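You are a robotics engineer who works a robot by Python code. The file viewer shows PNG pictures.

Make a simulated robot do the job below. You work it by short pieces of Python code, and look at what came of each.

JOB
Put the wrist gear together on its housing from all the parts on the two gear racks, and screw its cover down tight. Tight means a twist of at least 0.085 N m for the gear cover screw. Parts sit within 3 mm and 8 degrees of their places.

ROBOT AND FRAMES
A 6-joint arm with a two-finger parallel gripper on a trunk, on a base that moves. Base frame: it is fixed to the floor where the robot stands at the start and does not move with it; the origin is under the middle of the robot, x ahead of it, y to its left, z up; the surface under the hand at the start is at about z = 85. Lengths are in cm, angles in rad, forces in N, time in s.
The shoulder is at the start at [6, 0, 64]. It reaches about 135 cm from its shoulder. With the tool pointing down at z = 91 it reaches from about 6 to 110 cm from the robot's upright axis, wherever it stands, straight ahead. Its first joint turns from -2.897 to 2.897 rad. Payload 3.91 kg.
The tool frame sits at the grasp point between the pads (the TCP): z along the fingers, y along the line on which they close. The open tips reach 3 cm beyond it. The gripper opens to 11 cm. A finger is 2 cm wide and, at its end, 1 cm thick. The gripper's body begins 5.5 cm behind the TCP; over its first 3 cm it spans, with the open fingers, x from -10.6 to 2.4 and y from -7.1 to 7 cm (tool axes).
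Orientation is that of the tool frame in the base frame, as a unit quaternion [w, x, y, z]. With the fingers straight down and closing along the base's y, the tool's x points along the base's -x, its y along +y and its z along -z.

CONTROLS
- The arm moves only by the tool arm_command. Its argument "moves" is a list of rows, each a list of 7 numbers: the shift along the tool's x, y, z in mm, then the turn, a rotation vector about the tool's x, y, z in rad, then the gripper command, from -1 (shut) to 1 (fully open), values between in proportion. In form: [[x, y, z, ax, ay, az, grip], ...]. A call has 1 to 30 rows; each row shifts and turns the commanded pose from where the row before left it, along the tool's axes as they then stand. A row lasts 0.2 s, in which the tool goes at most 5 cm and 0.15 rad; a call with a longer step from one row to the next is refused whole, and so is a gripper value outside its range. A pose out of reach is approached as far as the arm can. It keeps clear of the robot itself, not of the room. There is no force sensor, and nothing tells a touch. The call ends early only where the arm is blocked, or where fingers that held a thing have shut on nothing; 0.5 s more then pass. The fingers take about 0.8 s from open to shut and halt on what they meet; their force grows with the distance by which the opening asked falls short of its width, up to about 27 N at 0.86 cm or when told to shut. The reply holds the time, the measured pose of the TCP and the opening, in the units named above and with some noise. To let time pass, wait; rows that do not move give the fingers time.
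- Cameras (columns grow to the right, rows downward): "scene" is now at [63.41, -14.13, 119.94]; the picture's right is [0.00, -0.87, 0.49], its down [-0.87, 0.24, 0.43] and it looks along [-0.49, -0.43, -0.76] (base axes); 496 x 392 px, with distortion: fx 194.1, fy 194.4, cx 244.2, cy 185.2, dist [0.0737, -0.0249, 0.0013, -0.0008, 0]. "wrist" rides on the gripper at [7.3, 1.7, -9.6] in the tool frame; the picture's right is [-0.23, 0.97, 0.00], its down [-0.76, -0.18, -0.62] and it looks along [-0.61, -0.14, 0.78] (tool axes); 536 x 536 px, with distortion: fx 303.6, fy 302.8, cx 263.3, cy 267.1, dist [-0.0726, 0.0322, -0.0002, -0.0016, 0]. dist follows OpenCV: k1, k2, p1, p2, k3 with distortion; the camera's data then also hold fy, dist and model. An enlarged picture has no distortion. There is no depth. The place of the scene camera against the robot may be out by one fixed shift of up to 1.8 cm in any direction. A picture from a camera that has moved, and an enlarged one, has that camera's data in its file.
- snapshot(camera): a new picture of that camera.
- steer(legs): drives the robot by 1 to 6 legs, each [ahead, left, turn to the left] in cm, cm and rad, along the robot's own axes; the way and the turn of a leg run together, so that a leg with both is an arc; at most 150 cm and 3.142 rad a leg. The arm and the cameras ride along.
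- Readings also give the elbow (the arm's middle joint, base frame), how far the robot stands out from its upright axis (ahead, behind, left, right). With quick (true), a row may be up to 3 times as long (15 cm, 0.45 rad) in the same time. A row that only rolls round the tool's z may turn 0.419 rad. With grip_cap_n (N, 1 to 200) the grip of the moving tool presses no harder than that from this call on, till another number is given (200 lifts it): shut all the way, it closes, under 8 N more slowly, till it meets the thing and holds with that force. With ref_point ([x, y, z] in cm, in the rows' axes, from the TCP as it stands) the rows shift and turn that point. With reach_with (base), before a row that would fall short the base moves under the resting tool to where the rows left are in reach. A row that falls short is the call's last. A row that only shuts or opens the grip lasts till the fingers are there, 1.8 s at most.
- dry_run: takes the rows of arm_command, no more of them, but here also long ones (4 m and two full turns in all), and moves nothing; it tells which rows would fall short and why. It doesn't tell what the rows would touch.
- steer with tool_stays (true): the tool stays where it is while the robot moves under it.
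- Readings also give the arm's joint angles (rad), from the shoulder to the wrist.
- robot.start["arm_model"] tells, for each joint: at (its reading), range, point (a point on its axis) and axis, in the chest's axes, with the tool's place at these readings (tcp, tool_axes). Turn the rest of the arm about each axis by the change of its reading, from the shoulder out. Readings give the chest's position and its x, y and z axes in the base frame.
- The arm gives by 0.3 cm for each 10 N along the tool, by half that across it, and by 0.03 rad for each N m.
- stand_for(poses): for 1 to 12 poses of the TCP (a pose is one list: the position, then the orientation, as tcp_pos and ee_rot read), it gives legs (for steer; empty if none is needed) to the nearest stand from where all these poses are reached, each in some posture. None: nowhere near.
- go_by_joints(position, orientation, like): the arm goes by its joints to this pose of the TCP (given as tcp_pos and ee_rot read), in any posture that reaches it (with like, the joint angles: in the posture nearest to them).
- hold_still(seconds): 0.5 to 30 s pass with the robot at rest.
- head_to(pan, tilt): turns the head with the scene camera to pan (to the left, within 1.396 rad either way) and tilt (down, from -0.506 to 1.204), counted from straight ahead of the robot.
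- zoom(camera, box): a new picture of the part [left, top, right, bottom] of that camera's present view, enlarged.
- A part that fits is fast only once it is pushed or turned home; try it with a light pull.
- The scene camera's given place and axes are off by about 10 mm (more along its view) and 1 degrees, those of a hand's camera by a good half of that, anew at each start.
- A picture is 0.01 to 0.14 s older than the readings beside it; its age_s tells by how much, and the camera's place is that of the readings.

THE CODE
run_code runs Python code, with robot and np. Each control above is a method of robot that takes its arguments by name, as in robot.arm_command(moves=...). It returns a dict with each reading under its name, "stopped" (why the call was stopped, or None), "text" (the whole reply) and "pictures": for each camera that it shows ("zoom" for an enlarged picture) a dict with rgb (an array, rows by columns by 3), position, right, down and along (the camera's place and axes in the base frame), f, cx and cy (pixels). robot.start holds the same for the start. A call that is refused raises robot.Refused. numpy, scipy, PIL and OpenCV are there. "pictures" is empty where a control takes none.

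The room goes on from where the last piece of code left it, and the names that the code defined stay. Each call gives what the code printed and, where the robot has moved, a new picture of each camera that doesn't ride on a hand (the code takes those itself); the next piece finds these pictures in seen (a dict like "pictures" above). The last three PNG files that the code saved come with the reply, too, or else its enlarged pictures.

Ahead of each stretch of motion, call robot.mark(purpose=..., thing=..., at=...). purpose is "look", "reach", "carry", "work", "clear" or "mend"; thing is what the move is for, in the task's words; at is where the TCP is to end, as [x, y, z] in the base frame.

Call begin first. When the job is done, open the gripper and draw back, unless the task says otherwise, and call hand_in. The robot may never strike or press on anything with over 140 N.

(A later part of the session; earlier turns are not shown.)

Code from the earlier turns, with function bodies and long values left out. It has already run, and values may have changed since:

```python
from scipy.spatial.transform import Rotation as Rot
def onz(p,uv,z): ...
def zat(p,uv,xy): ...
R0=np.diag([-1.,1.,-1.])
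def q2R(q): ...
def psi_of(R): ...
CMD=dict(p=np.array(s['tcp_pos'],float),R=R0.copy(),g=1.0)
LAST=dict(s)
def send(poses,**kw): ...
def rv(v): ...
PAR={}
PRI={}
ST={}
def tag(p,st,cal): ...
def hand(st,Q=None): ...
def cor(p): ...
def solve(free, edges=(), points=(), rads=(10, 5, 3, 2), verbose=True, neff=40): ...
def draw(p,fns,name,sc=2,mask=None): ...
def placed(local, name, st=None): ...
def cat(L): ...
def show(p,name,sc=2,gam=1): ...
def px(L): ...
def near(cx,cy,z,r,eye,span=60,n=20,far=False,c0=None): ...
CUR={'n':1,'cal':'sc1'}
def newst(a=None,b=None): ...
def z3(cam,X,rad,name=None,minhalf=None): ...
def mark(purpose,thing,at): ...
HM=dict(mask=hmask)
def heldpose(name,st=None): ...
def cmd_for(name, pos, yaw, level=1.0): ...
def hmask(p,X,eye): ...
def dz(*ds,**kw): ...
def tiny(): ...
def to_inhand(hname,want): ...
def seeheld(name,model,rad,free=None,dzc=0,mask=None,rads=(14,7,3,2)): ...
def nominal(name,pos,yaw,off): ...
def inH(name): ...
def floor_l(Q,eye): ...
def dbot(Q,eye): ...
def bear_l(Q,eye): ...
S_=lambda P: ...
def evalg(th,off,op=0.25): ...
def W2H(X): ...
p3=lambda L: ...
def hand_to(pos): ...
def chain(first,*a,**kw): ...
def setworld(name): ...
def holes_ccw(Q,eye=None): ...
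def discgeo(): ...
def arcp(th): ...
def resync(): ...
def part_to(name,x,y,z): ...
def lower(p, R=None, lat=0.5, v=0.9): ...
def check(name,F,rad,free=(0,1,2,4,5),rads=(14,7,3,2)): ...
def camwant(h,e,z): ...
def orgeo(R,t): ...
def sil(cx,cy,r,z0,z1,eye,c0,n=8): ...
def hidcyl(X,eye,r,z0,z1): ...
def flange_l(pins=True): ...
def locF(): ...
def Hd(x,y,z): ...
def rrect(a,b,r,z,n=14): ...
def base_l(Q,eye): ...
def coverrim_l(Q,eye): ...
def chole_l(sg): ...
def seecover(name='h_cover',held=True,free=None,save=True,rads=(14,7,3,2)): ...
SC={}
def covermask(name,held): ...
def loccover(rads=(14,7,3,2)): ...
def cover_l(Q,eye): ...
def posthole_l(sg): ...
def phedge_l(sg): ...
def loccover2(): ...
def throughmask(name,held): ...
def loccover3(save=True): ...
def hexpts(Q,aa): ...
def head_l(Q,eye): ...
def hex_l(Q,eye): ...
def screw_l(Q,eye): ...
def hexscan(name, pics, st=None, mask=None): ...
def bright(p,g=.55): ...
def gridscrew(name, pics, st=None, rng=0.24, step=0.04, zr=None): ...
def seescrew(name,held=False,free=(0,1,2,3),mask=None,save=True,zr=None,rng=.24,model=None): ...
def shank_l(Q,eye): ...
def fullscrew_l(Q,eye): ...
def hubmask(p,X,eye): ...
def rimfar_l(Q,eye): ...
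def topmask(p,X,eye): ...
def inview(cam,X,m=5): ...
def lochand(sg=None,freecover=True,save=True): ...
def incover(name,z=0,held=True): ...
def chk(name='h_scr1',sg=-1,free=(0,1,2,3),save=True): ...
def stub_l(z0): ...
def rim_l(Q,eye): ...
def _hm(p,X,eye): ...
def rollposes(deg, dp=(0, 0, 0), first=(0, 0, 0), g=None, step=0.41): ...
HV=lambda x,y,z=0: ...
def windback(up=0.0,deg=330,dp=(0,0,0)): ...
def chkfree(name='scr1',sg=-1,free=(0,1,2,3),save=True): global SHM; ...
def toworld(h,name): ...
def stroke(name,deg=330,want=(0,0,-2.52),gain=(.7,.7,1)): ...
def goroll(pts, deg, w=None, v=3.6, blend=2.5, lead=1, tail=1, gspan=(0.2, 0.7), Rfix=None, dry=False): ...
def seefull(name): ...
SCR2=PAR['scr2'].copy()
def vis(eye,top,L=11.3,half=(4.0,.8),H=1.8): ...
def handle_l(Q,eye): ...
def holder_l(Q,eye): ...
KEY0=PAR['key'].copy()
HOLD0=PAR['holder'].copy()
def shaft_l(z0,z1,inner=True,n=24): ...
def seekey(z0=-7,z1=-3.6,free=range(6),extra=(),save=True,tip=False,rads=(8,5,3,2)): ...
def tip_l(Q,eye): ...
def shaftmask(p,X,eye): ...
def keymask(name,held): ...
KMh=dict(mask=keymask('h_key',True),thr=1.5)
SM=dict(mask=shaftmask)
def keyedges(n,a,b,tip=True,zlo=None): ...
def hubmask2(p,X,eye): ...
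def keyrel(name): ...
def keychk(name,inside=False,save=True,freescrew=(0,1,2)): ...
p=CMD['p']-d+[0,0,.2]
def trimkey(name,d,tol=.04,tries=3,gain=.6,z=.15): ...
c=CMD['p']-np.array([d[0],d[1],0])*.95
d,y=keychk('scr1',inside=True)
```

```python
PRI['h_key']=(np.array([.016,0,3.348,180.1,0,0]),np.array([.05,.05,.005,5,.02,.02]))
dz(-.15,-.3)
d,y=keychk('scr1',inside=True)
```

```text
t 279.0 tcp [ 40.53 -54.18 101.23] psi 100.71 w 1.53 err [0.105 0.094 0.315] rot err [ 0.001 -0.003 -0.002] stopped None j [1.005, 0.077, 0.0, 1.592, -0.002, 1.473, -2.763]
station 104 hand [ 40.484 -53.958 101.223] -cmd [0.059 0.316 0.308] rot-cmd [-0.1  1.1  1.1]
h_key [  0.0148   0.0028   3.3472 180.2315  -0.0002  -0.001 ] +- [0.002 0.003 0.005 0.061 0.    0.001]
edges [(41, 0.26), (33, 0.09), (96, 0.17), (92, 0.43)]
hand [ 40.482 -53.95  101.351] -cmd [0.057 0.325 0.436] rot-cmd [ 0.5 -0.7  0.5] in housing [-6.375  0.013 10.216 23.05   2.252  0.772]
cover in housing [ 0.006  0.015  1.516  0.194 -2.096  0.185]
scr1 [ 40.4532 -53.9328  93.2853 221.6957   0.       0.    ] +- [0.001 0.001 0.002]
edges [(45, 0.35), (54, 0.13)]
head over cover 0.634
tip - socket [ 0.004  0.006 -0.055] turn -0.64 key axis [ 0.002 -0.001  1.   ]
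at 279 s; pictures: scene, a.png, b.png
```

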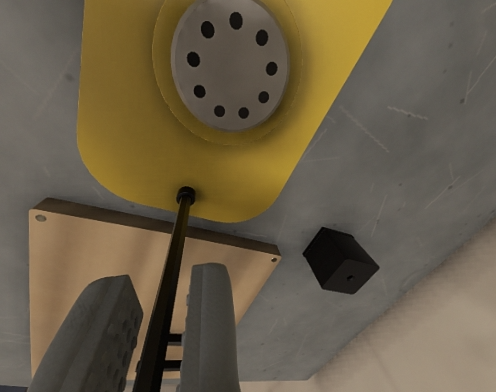

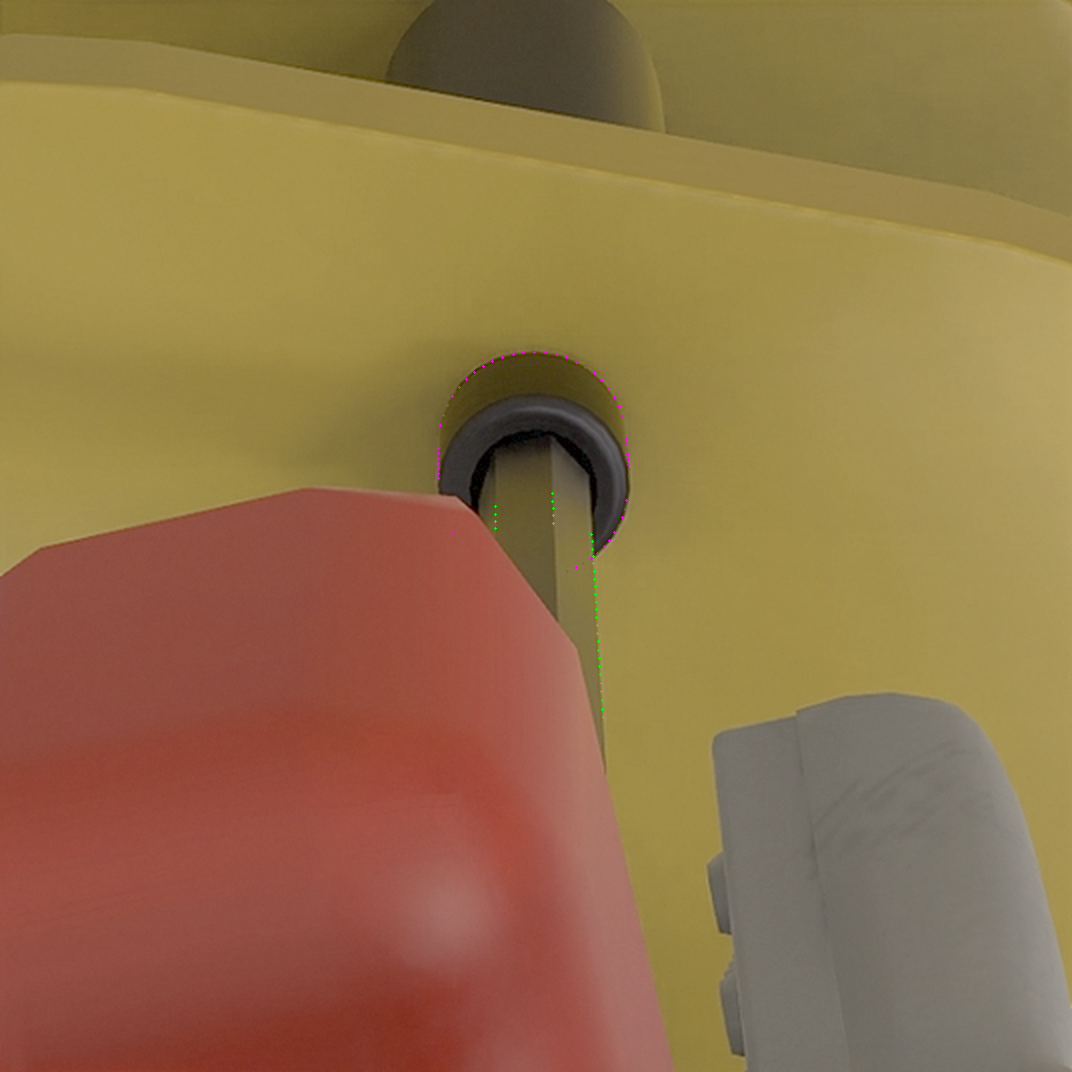

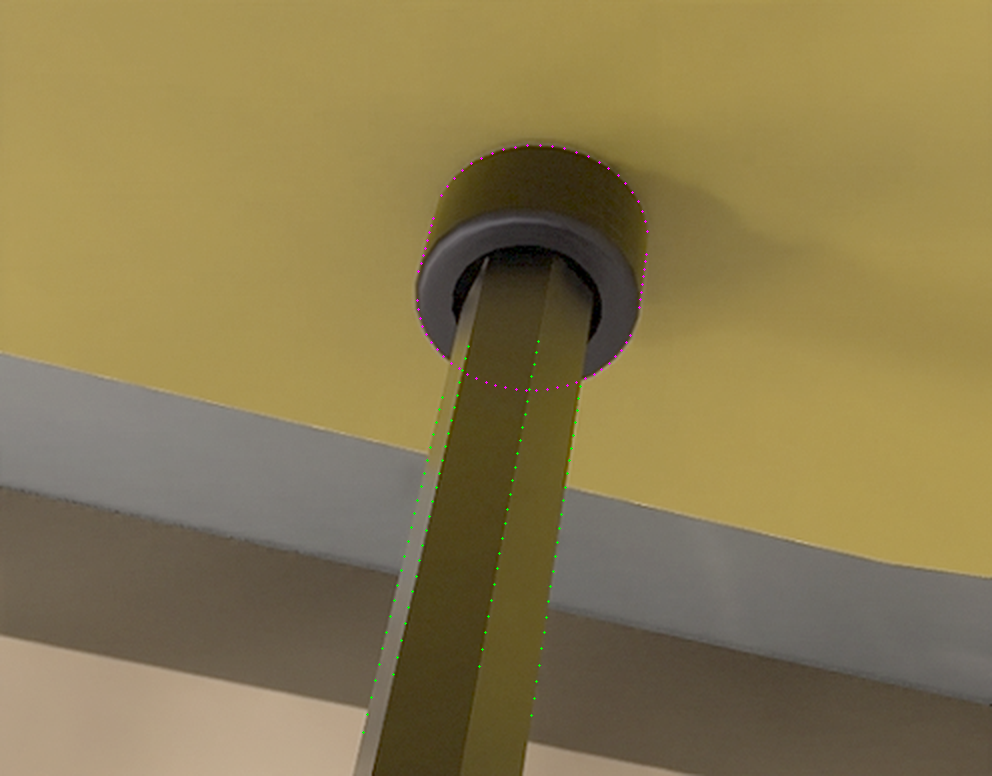

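```python
p=cor(SC['sock']);n=88;Rh,th=hand(n);Rh=Rh@R0;top=(th+Rh@[0.0008,0.0041,-2.4901])
c=onz(p,px((486,636)),top[2]-.023)[0];print(np.linalg.norm(c[:2]-top[:2]),zat(p,px((495,551)),c[:2])[0]-top[2])
print('key end above table when in the block',KEY0[2]-PAR['dsf'][2]-(HOLD0[2]-5.0))
show(ST[101]['kz'][1],'a.png',sc=3,gam=.45)
```

```text
0.28665832625454624 -0.3495770738829549
key end above table when in the block 0.7105921888716438
at 279 s; pictures: a.png
```

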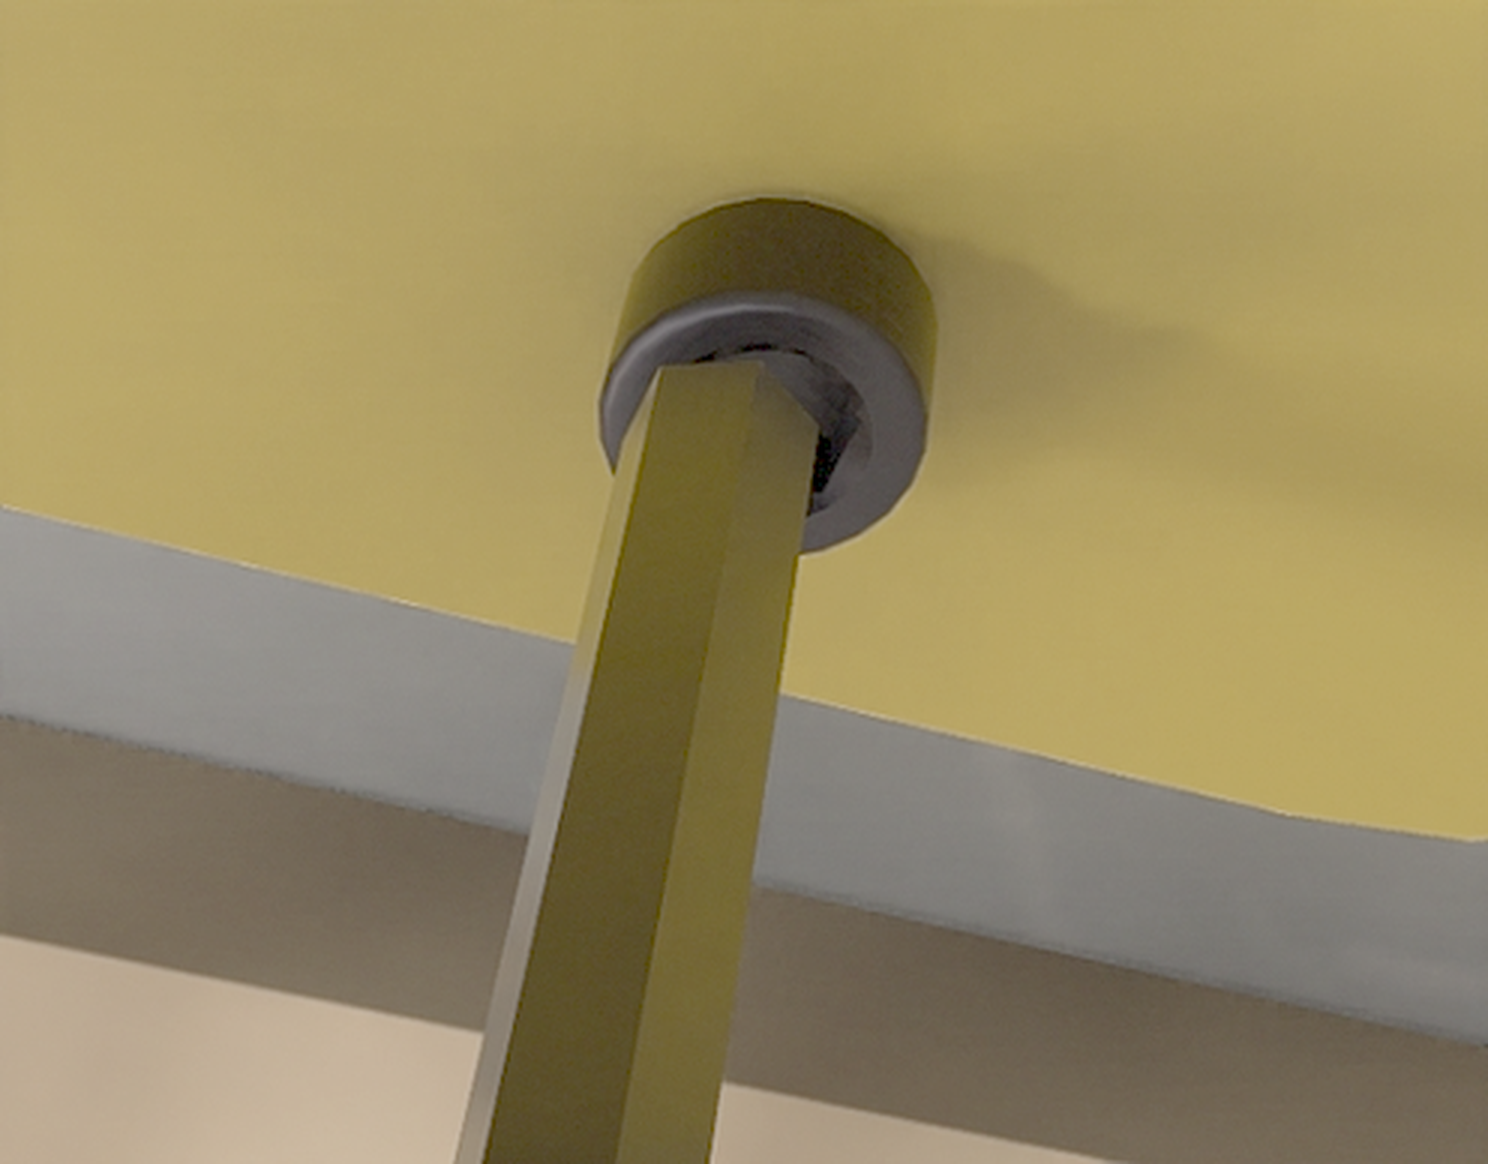

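```python
mark('work','first cover screw',CMD['p'])
send(rollposes(90,first=(0,0,.12),dp=(0,0,-.02),step=.25));TURN1=90
d,y=keychk('scr1',inside=True)
```

```text
t 281.3 tcp [ 40.66 -54.19 101.06] psi 11.02 w 1.53 err [0.235 0.084 0.045] rot err [-0.     0.005  0.004] stopped None j [1.004, 0.077, 0.0, 1.595, -0.005, 1.47, -1.196]
station 105 hand [ 40.535 -54.059 101.079] -cmd [0.11  0.215 0.064] rot-cmd [-0.3  3.8  4.3]
h_key [  0.013    0.0042   3.3462 180.3787   0.0042  -0.0011] +- [0.002 0.003 0.005 0.056 0.    0.001]
edges [(41, 0.25), (38, 0.11), (96, 0.11), (96, 0.19)]
hand [ 40.518 -54.077 101.078] -cmd [0.093 0.198 0.063] rot-cmd [2.6 4.4 6.3] in housing [ -6.492  -0.049   9.944 -66.613   7.637  -0.231]
cover in housing [-0.055 -0.008  1.516  0.374 -2.096  0.185]
scr1 [ 40.4614 -53.9967  93.2764 221.6957   0.       0.    ] +- [0.001 0.001 0.002]
edges [(45, 0.15), (53, 0.14)]
head over cover 0.625
tip - socket [ 0.011 -0.009 -0.32 ] turn 29.85 key axis [ 0.007 -0.006  1.   ]
at 281 s; pictures: scene, a.png, b.png
```

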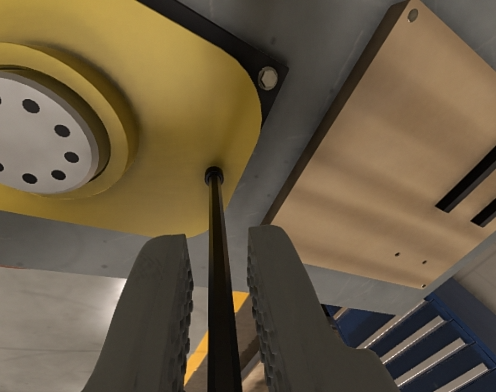

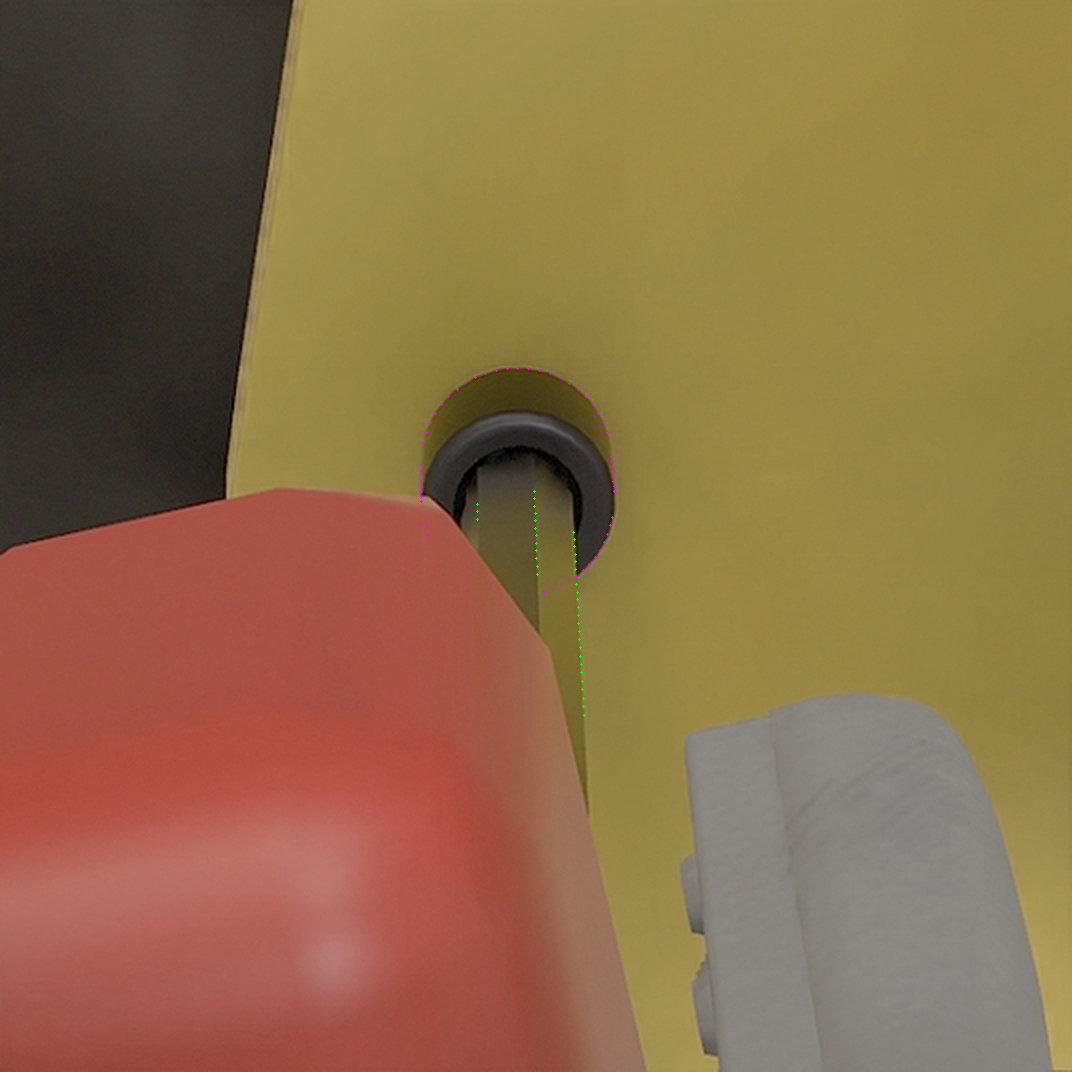

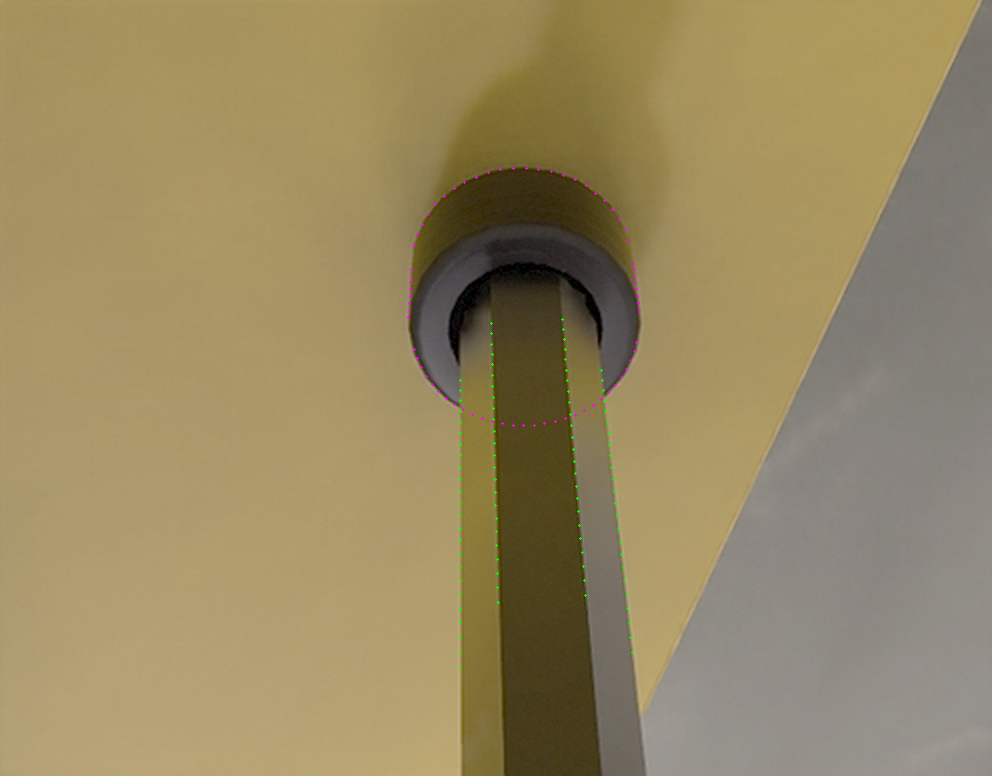

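```python
import io,contextlib
def quiet(f,*a,**k):
    with contextlib.redirect_stdout(io.StringIO()): return f(*a,**k)
def turnstep(name,deg,dz_=0):
    a=np.radians(deg);n=max(1,int(np.ceil(abs(a)/.2)))
    quiet(send,[(CMD['p']+[0,0,(dz_-deg/3600)*(k+1)/n],CMD['R']@rv([0,0,a*(k+1)/n]),CMD['g']) for k in range(n)])
    d,y=quiet(keychk,name,inside=True);R,t=hand(CUR['n']);lag=Rot.from_matrix(q2R(LAST['ee_rot'])@CMD['R'].T).as_rotvec()[2]*1000
    print('psi %.1f twist %.2f w %.2f lag %.1f/%.1f head %.3f tip'%(psi_of(CMD['R']),PAR['h_key'][3]-180.08,LAST['grip_width'],lag,Rot.from_matrix(R@CMD['R'].T).as_rotvec()[2]*1000,incover(name,0,False)[2]),d,'press %.2f'%(t[2]-CMD['p'][2]),'j7',LAST['joint angles'][-1],LAST['stopped'],PAR['h_key'][[0,1,4,5]])
    return PAR['h_key'][3]-180.08
for i,deg in enumerate((35,20,15,15,15,15)):
    tw=turnstep('scr1',deg,-.12 if i==0 else 0);TURN1+=deg
    if tw>.7 or LAST['stopped'] or LAST['grip_width']>1.58: break
print(TURN1)
```

```text
psi -24.2 twist 0.16 w 1.53 lag 5.2/4.0 head 0.604 tip [ 0.028 -0.015 -0.323] press 0.17 j7 -0.585 None [ 0.016 -0.005  0.005 -0.001]
psi -44.2 twist 0.00 w 1.53 lag 2.6/1.8 head 0.610 tip [ 0.013 -0.016 -0.319] press 0.18 j7 -0.236 None [ 0.017 -0.014  0.005  0.001]
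psi -59.2 twist -0.11 w 1.53 lag 2.1/4.2 head 0.619 tip [-0.008  0.035 -0.318] press 0.19 j7 0.026 None [ 0.018 -0.02   0.006  0.006]
psi -74.2 twist -0.13 w 1.53 lag 3.6/2.5 head 0.591 tip [ 0.006  0.016 -0.316] press 0.17 j7 0.288 None [ 0.02  -0.021  0.005  0.004]
psi -89.2 twist -0.02 w 1.53 lag 5.8/5.6 head 0.625 tip [ 0.008  0.02  -0.323] press 0.20 j7 0.548 None [ 0.023 -0.017  0.002  0.006]
psi -104.2 twist -0.05 w 1.53 lag 12.5/15.4 head 0.609 tip [ 0.017  0.023 -0.319] press 0.20 j7 0.801 None [ 0.022 -0.018  0.002  0.006]
205
at 287 s; pictures: scene, a.png, b.png
```

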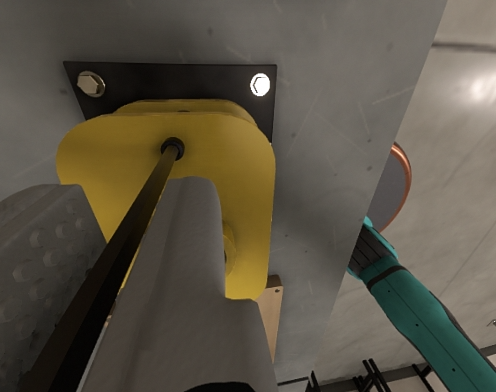

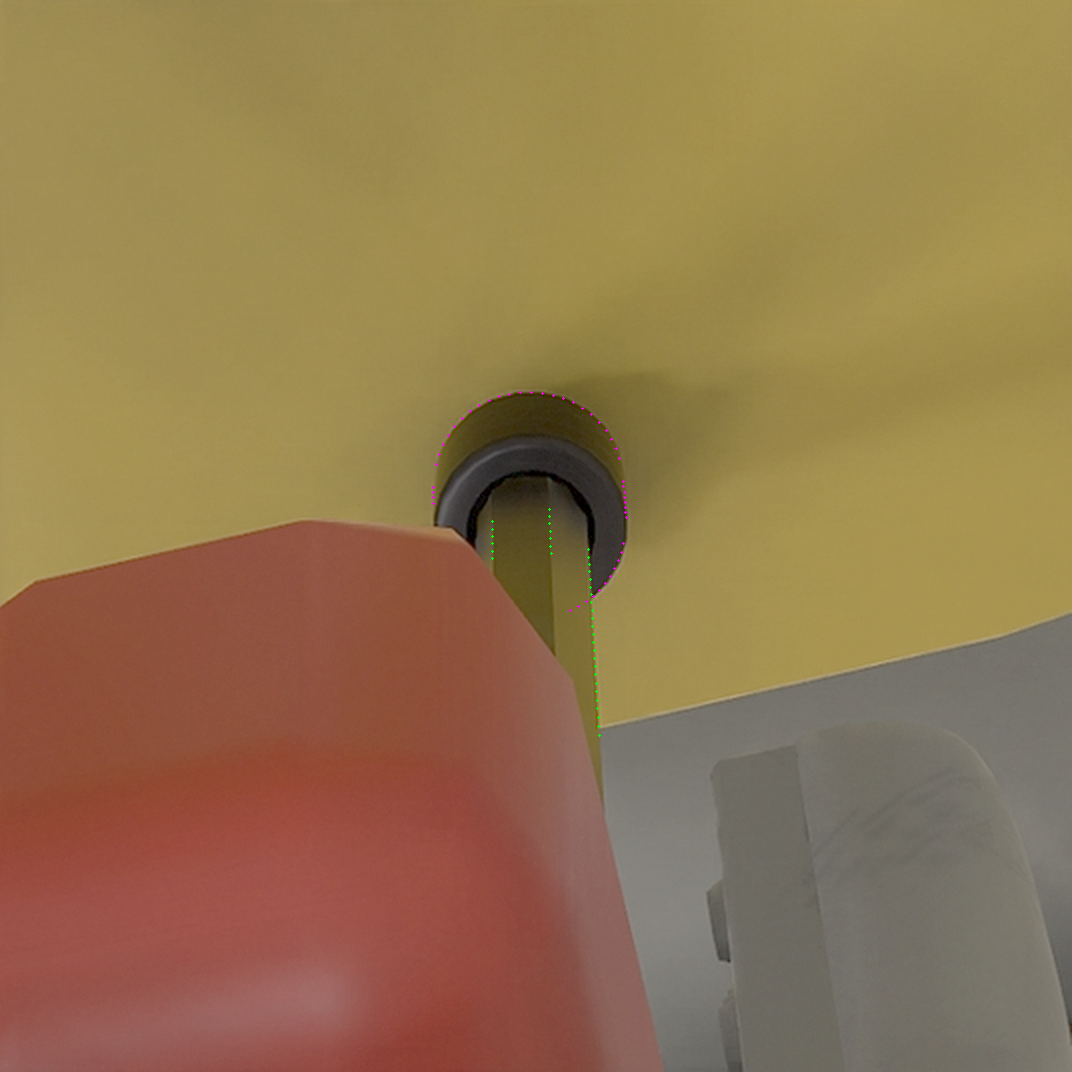

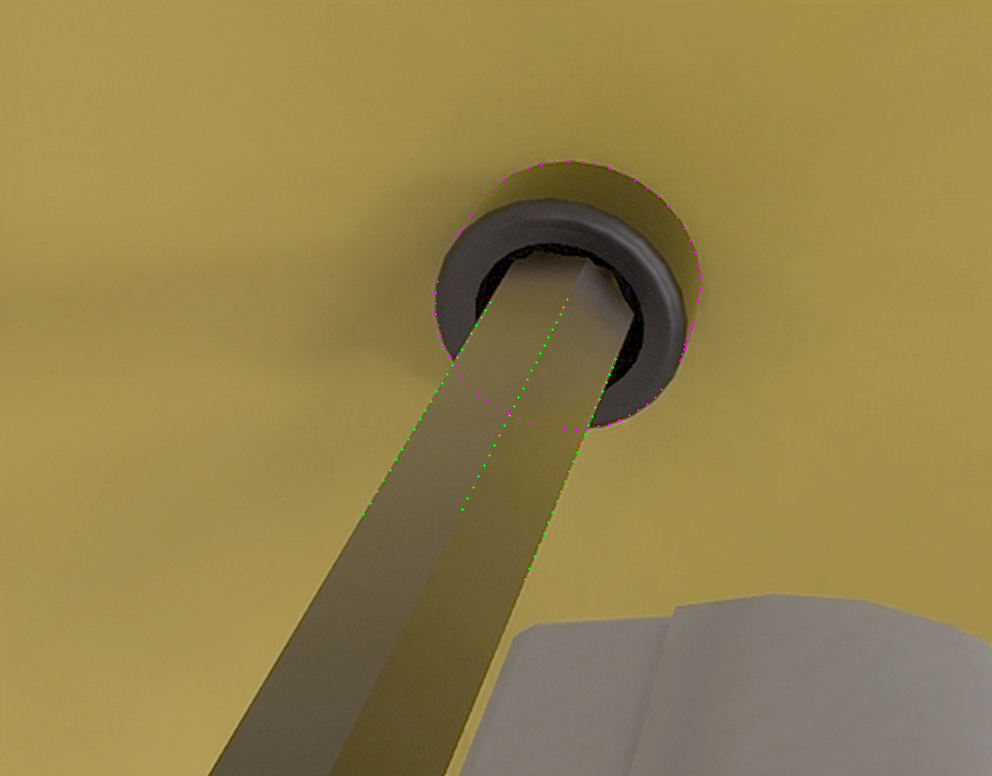

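```python
tw=turnstep('scr1',6);TURN1+=6
```

```text
psi -110.2 twist 0.15 w 1.53 lag 14.4/14.6 head 0.619 tip [ 0.014  0.017 -0.318] press 0.21 j7 0.904 None [ 0.021 -0.014  0.001  0.006]
at 288 s; pictures: scene, a.png, b.png
```

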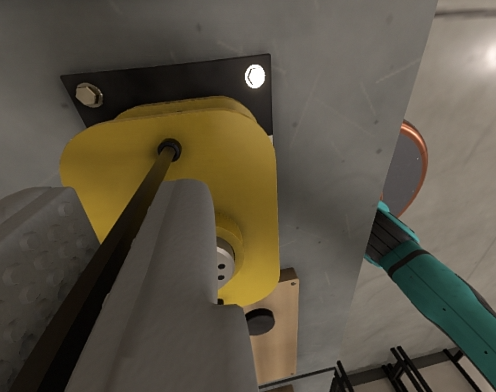

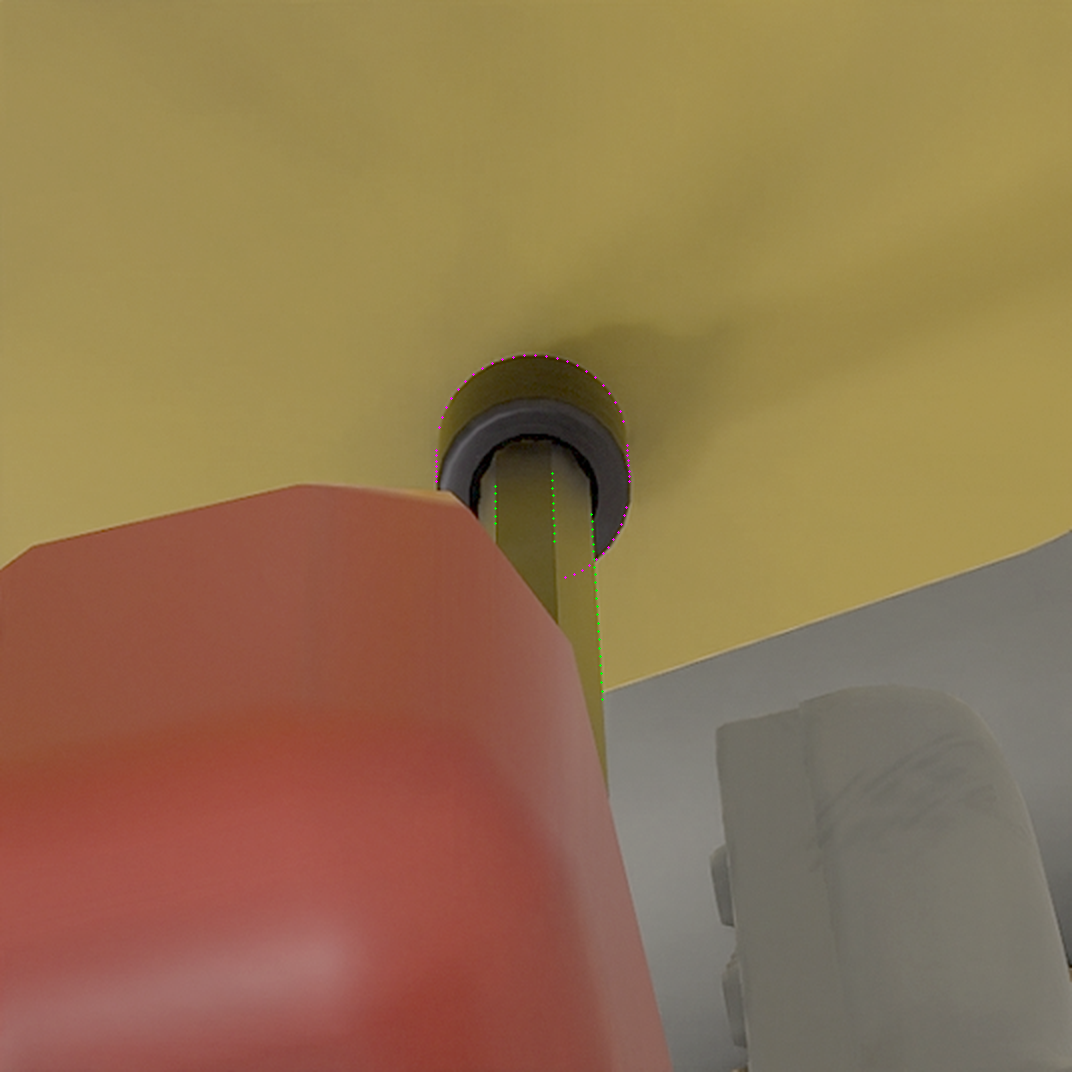

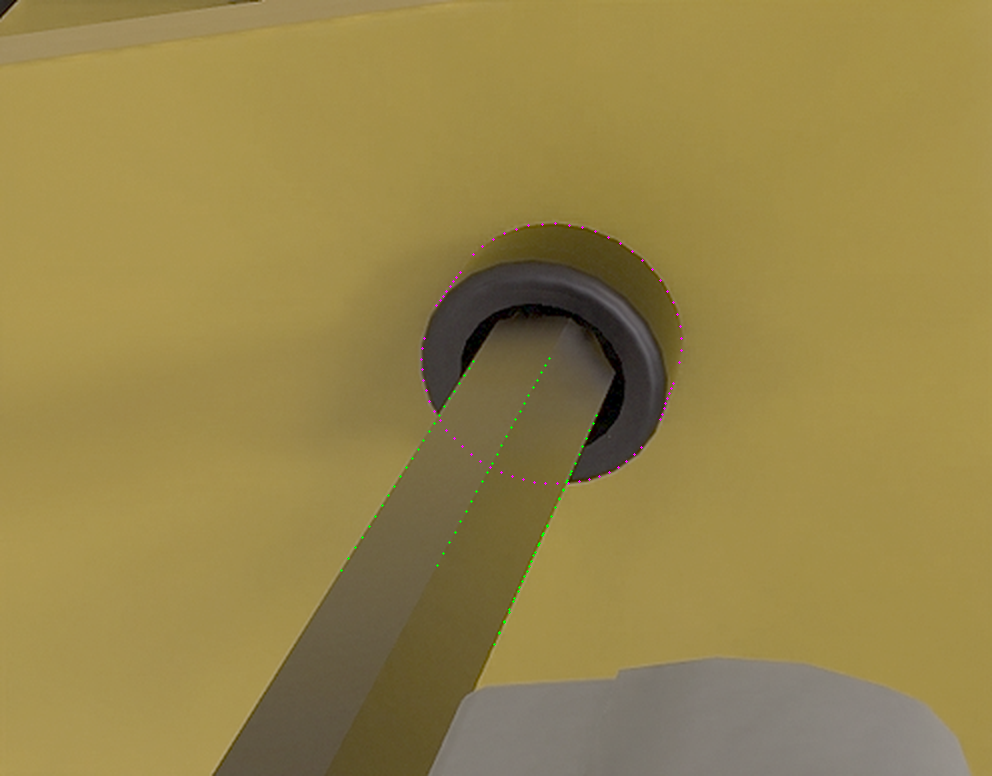

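```python
def twistof(n):
    keep=PAR['h_key'].copy();PAR['h_key']=np.array([.016,0,3.348,180.1,0,0]);W=tag(ST[n]['W'],n,'wrist');a=ST[n]['kz'][0] if 'kz' in ST[n] else None;L=PAR['dsf'][2]
    E=[(W,placed(handle_l,'h_key',n),HM)]+([(a,placed(shaft_l(-L+.55,-L+2.9),'h_key',n),KMh)] if a else [])
    solve([('h_key',[0,1,3,4])],E,rads=(6,3,2),verbose=False);out=PAR['h_key'].copy();PAR['h_key']=keep;return out
for n in range(99,CUR['n']+1): print(n,round(psi_of(ST[n]['cR']),1),twistof(n))
```

```text
99 -102.2 [  0.003  -0.007   3.348 179.782  -0.009   0.   ]
100 100.3 [  0.005   0.044   3.348 180.523  -0.021   0.   ]
101 100.8 [  0.005   0.01    3.348 180.247  -0.001   0.   ]
102 100.8 [  0.006   0.013   3.348 180.303  -0.001   0.   ]
103 100.8 [  0.006   0.007   3.348 180.228  -0.001   0.   ]
104 100.8 [  0.006   0.008   3.348 180.243  -0.      0.   ]
105 10.8 [ -0.004  -0.008   3.348 180.205   0.006   0.   ]
106 -24.2 [  0.003  -0.01    3.348 180.244   0.005   0.   ]
107 -44.2 [  0.008  -0.016   3.348 180.172   0.006   0.   ]
108 -59.2 [  0.011  -0.014   3.348 180.134   0.005   0.   ]
109 -74.2 [  0.014  -0.002   3.348 180.149   0.002   0.   ]
110 -89.2 [  0.016   0.007   3.348 180.377  -0.002   0.   ]
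111 -104.2 [  0.016   0.006   3.348 180.38   -0.001   0.   ]
112 -110.2 [  0.014   0.006   3.348 180.518  -0.002   0.   ]
at 288 s; pictures: none, as the robot has not moved
```

```python
tw=turnstep('scr1',10);TURN1+=10;print(twistof(CUR['n']))
```

```text
psi -120.2 twist 0.43 w 1.53 lag 16.9/19.5 head 0.589 tip [ 0.012  0.009 -0.32 ] press 0.18 j7 1.075 None [ 0.017 -0.014  0.001  0.005]
[  0.01   -0.      3.348 180.789  -0.001   0.   ]
at 289 s; pictures: scene, a.png, b.png
```

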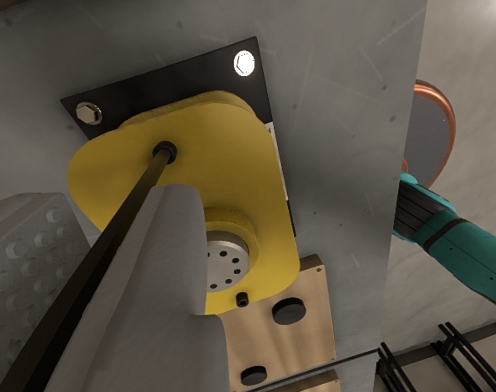

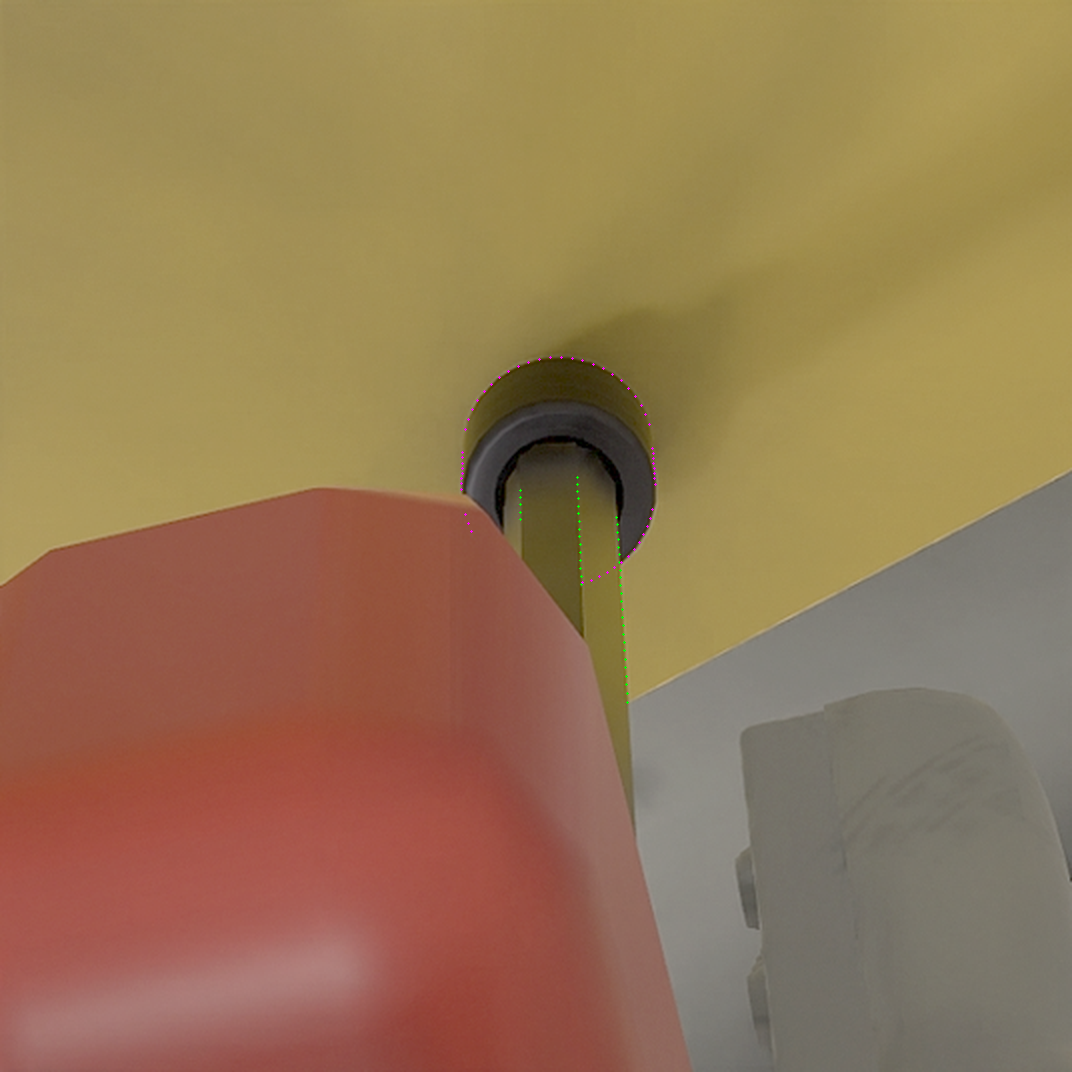

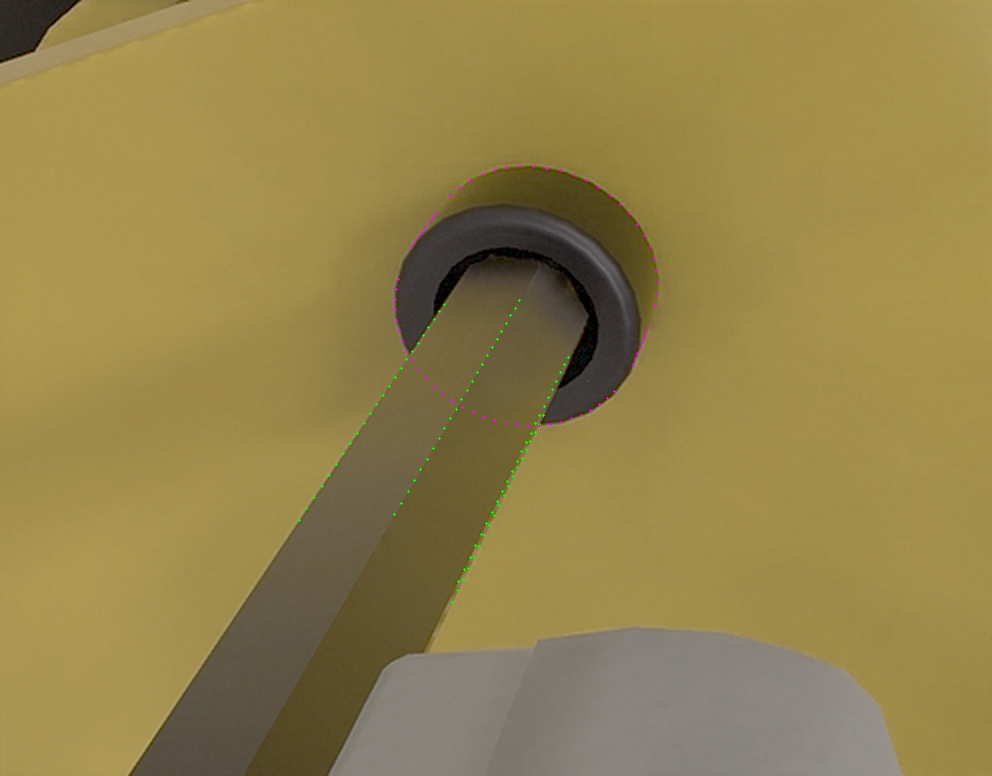

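```python
def lagnow(): return Rot.from_matrix(q2R(LAST['ee_rot'])@CMD['R'].T).as_rotvec()[2]*1000
tw=turnstep('scr1',-4);print(twistof(CUR['n']))
```

```text
psi -116.2 twist 0.32 w 1.53 lag -0.8/-0.2 head 0.621 tip [ 0.011  0.008 -0.325] press 0.21 j7 1.026 None [ 0.017 -0.009 -0.002  0.005]
[  0.008   0.004   3.348 180.624  -0.004   0.   ]
at 290 s; pictures: scene, a.png, b.png
```

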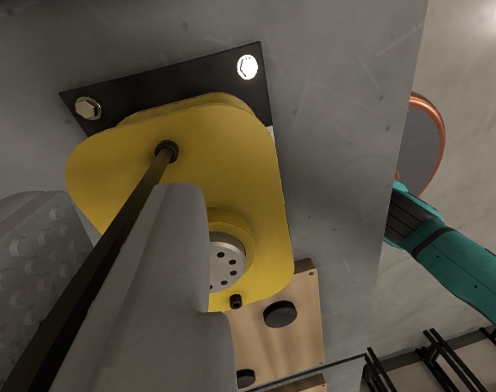

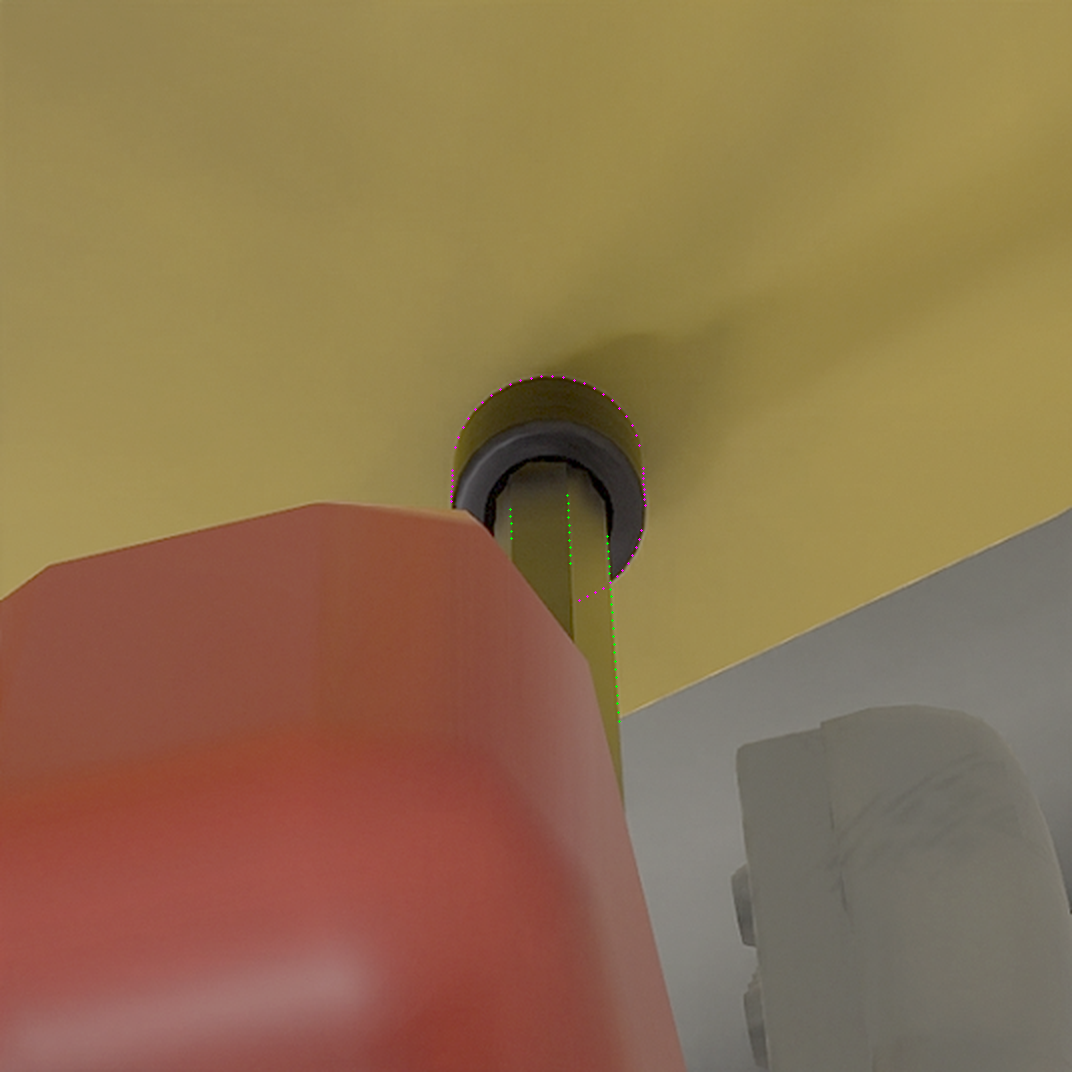

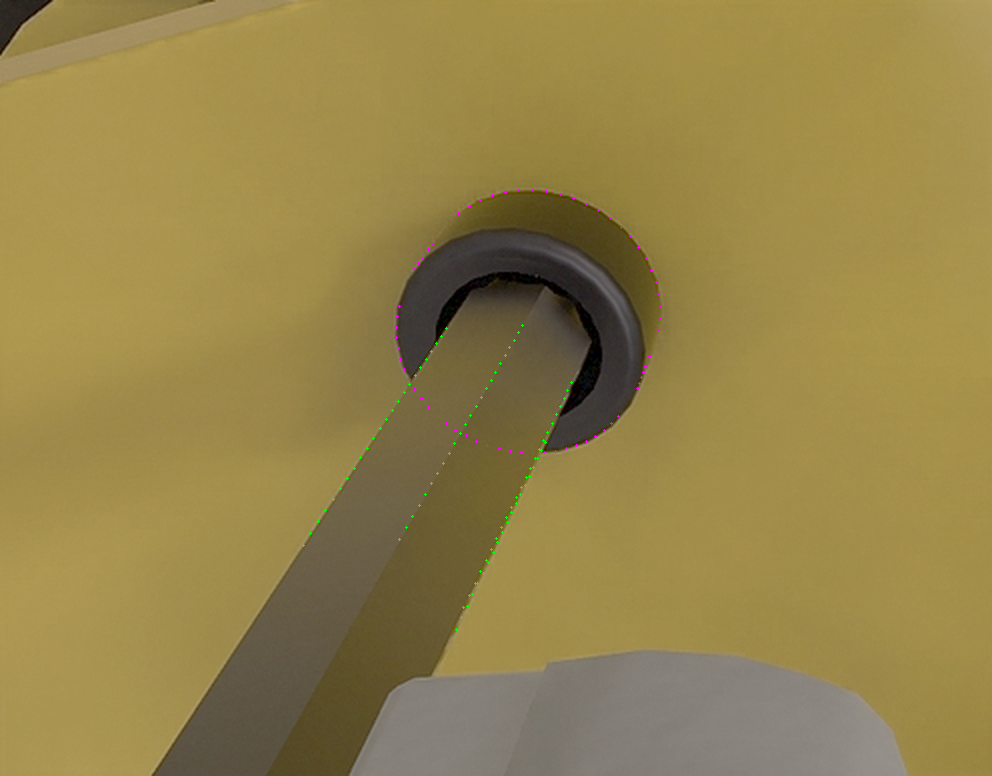

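```python
p2=np.array([43.165,-41.45,SCR2[2]])+[0,0,8.12+.45]-np.array([.07,.29,.0])
mark('carry','hex key',p2-[0,0,.8])
dz(.3,.8,1.4,1.8)
d,y=keychk('scr1')
PAR['scr1'][3]=psi_of(CMD['R']);Es=seescrew('scr1',mask=SM,save=True,rng=.08,model=rim_l);keyrel('scr1');print(incover('scr1',0,False),twistof(CUR['n']))
```

```text
t 291.1 tcp [ 40.68 -54.11 102.6 ] psi -115.99 w 1.53 err [ 0.255  0.164 -0.06 ] rot err [0.002 0.002 0.004] stopped None j [1.004, 0.077, 0.0, 1.567, 0.0, 1.497, 1.021]
station 115 hand [ 40.63  -54.208 102.614] -cmd [ 0.205  0.066 -0.046] rot-cmd [ 2.9 -1.7  1.9]
h_key [  0.0131  -0.0132   3.3529 180.2207  -0.0022   0.0034] +- [0.002 0.003 0.002 0.052 0.    0.   ]
edges [(41, 0.23), (51, 0.33), (96, 0.42), (60, 0.34), (30, 0.18), (20, 0.26)]
hand [ 40.565 -54.108 102.555] -cmd [ 0.14   0.166 -0.105] rot-cmd [ 3.  -0.4  2.5] in housing [ -6.512  -0.103  11.42  166.168   3.043  -1.655]
cover in housing [-0.061  0.007  1.516 -0.136 -2.096  0.185]
scr1 [ 40.4351 -53.9932  93.2399 221.6957   0.       0.    ] +- [0.001 0.001 0.003]
edges [(53, 0.35), (55, 0.35)]
head over cover 0.588
tip - socket [ 0.086 -0.056  1.2  ] turn 22.47 key axis [ 0.003 -0.006  1.   ]
grid [ 0.    0.   -0.04] hex (np.float64(35.1), np.float64(20.8))
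scr1 [  40.4358  -53.9915   93.2365 -137.1381    0.        0.    ] +- [0.001 0.001 0.003 0.824]
edges [(79, 0.36), (85, 0.28)]
in hand [ -0.04   -0.136  -9.319 -21.083   0.003  -0.001]
tip - socket [ 0.085 -0.058  1.203] turn 21.30 key axis [ 0.003 -0.006  1.   ]
[-6.365  0.026  0.585] [  0.009  -0.      3.348 180.486  -0.004   0.   ]
at 291 s; pictures: scene, a.png, b.png
```

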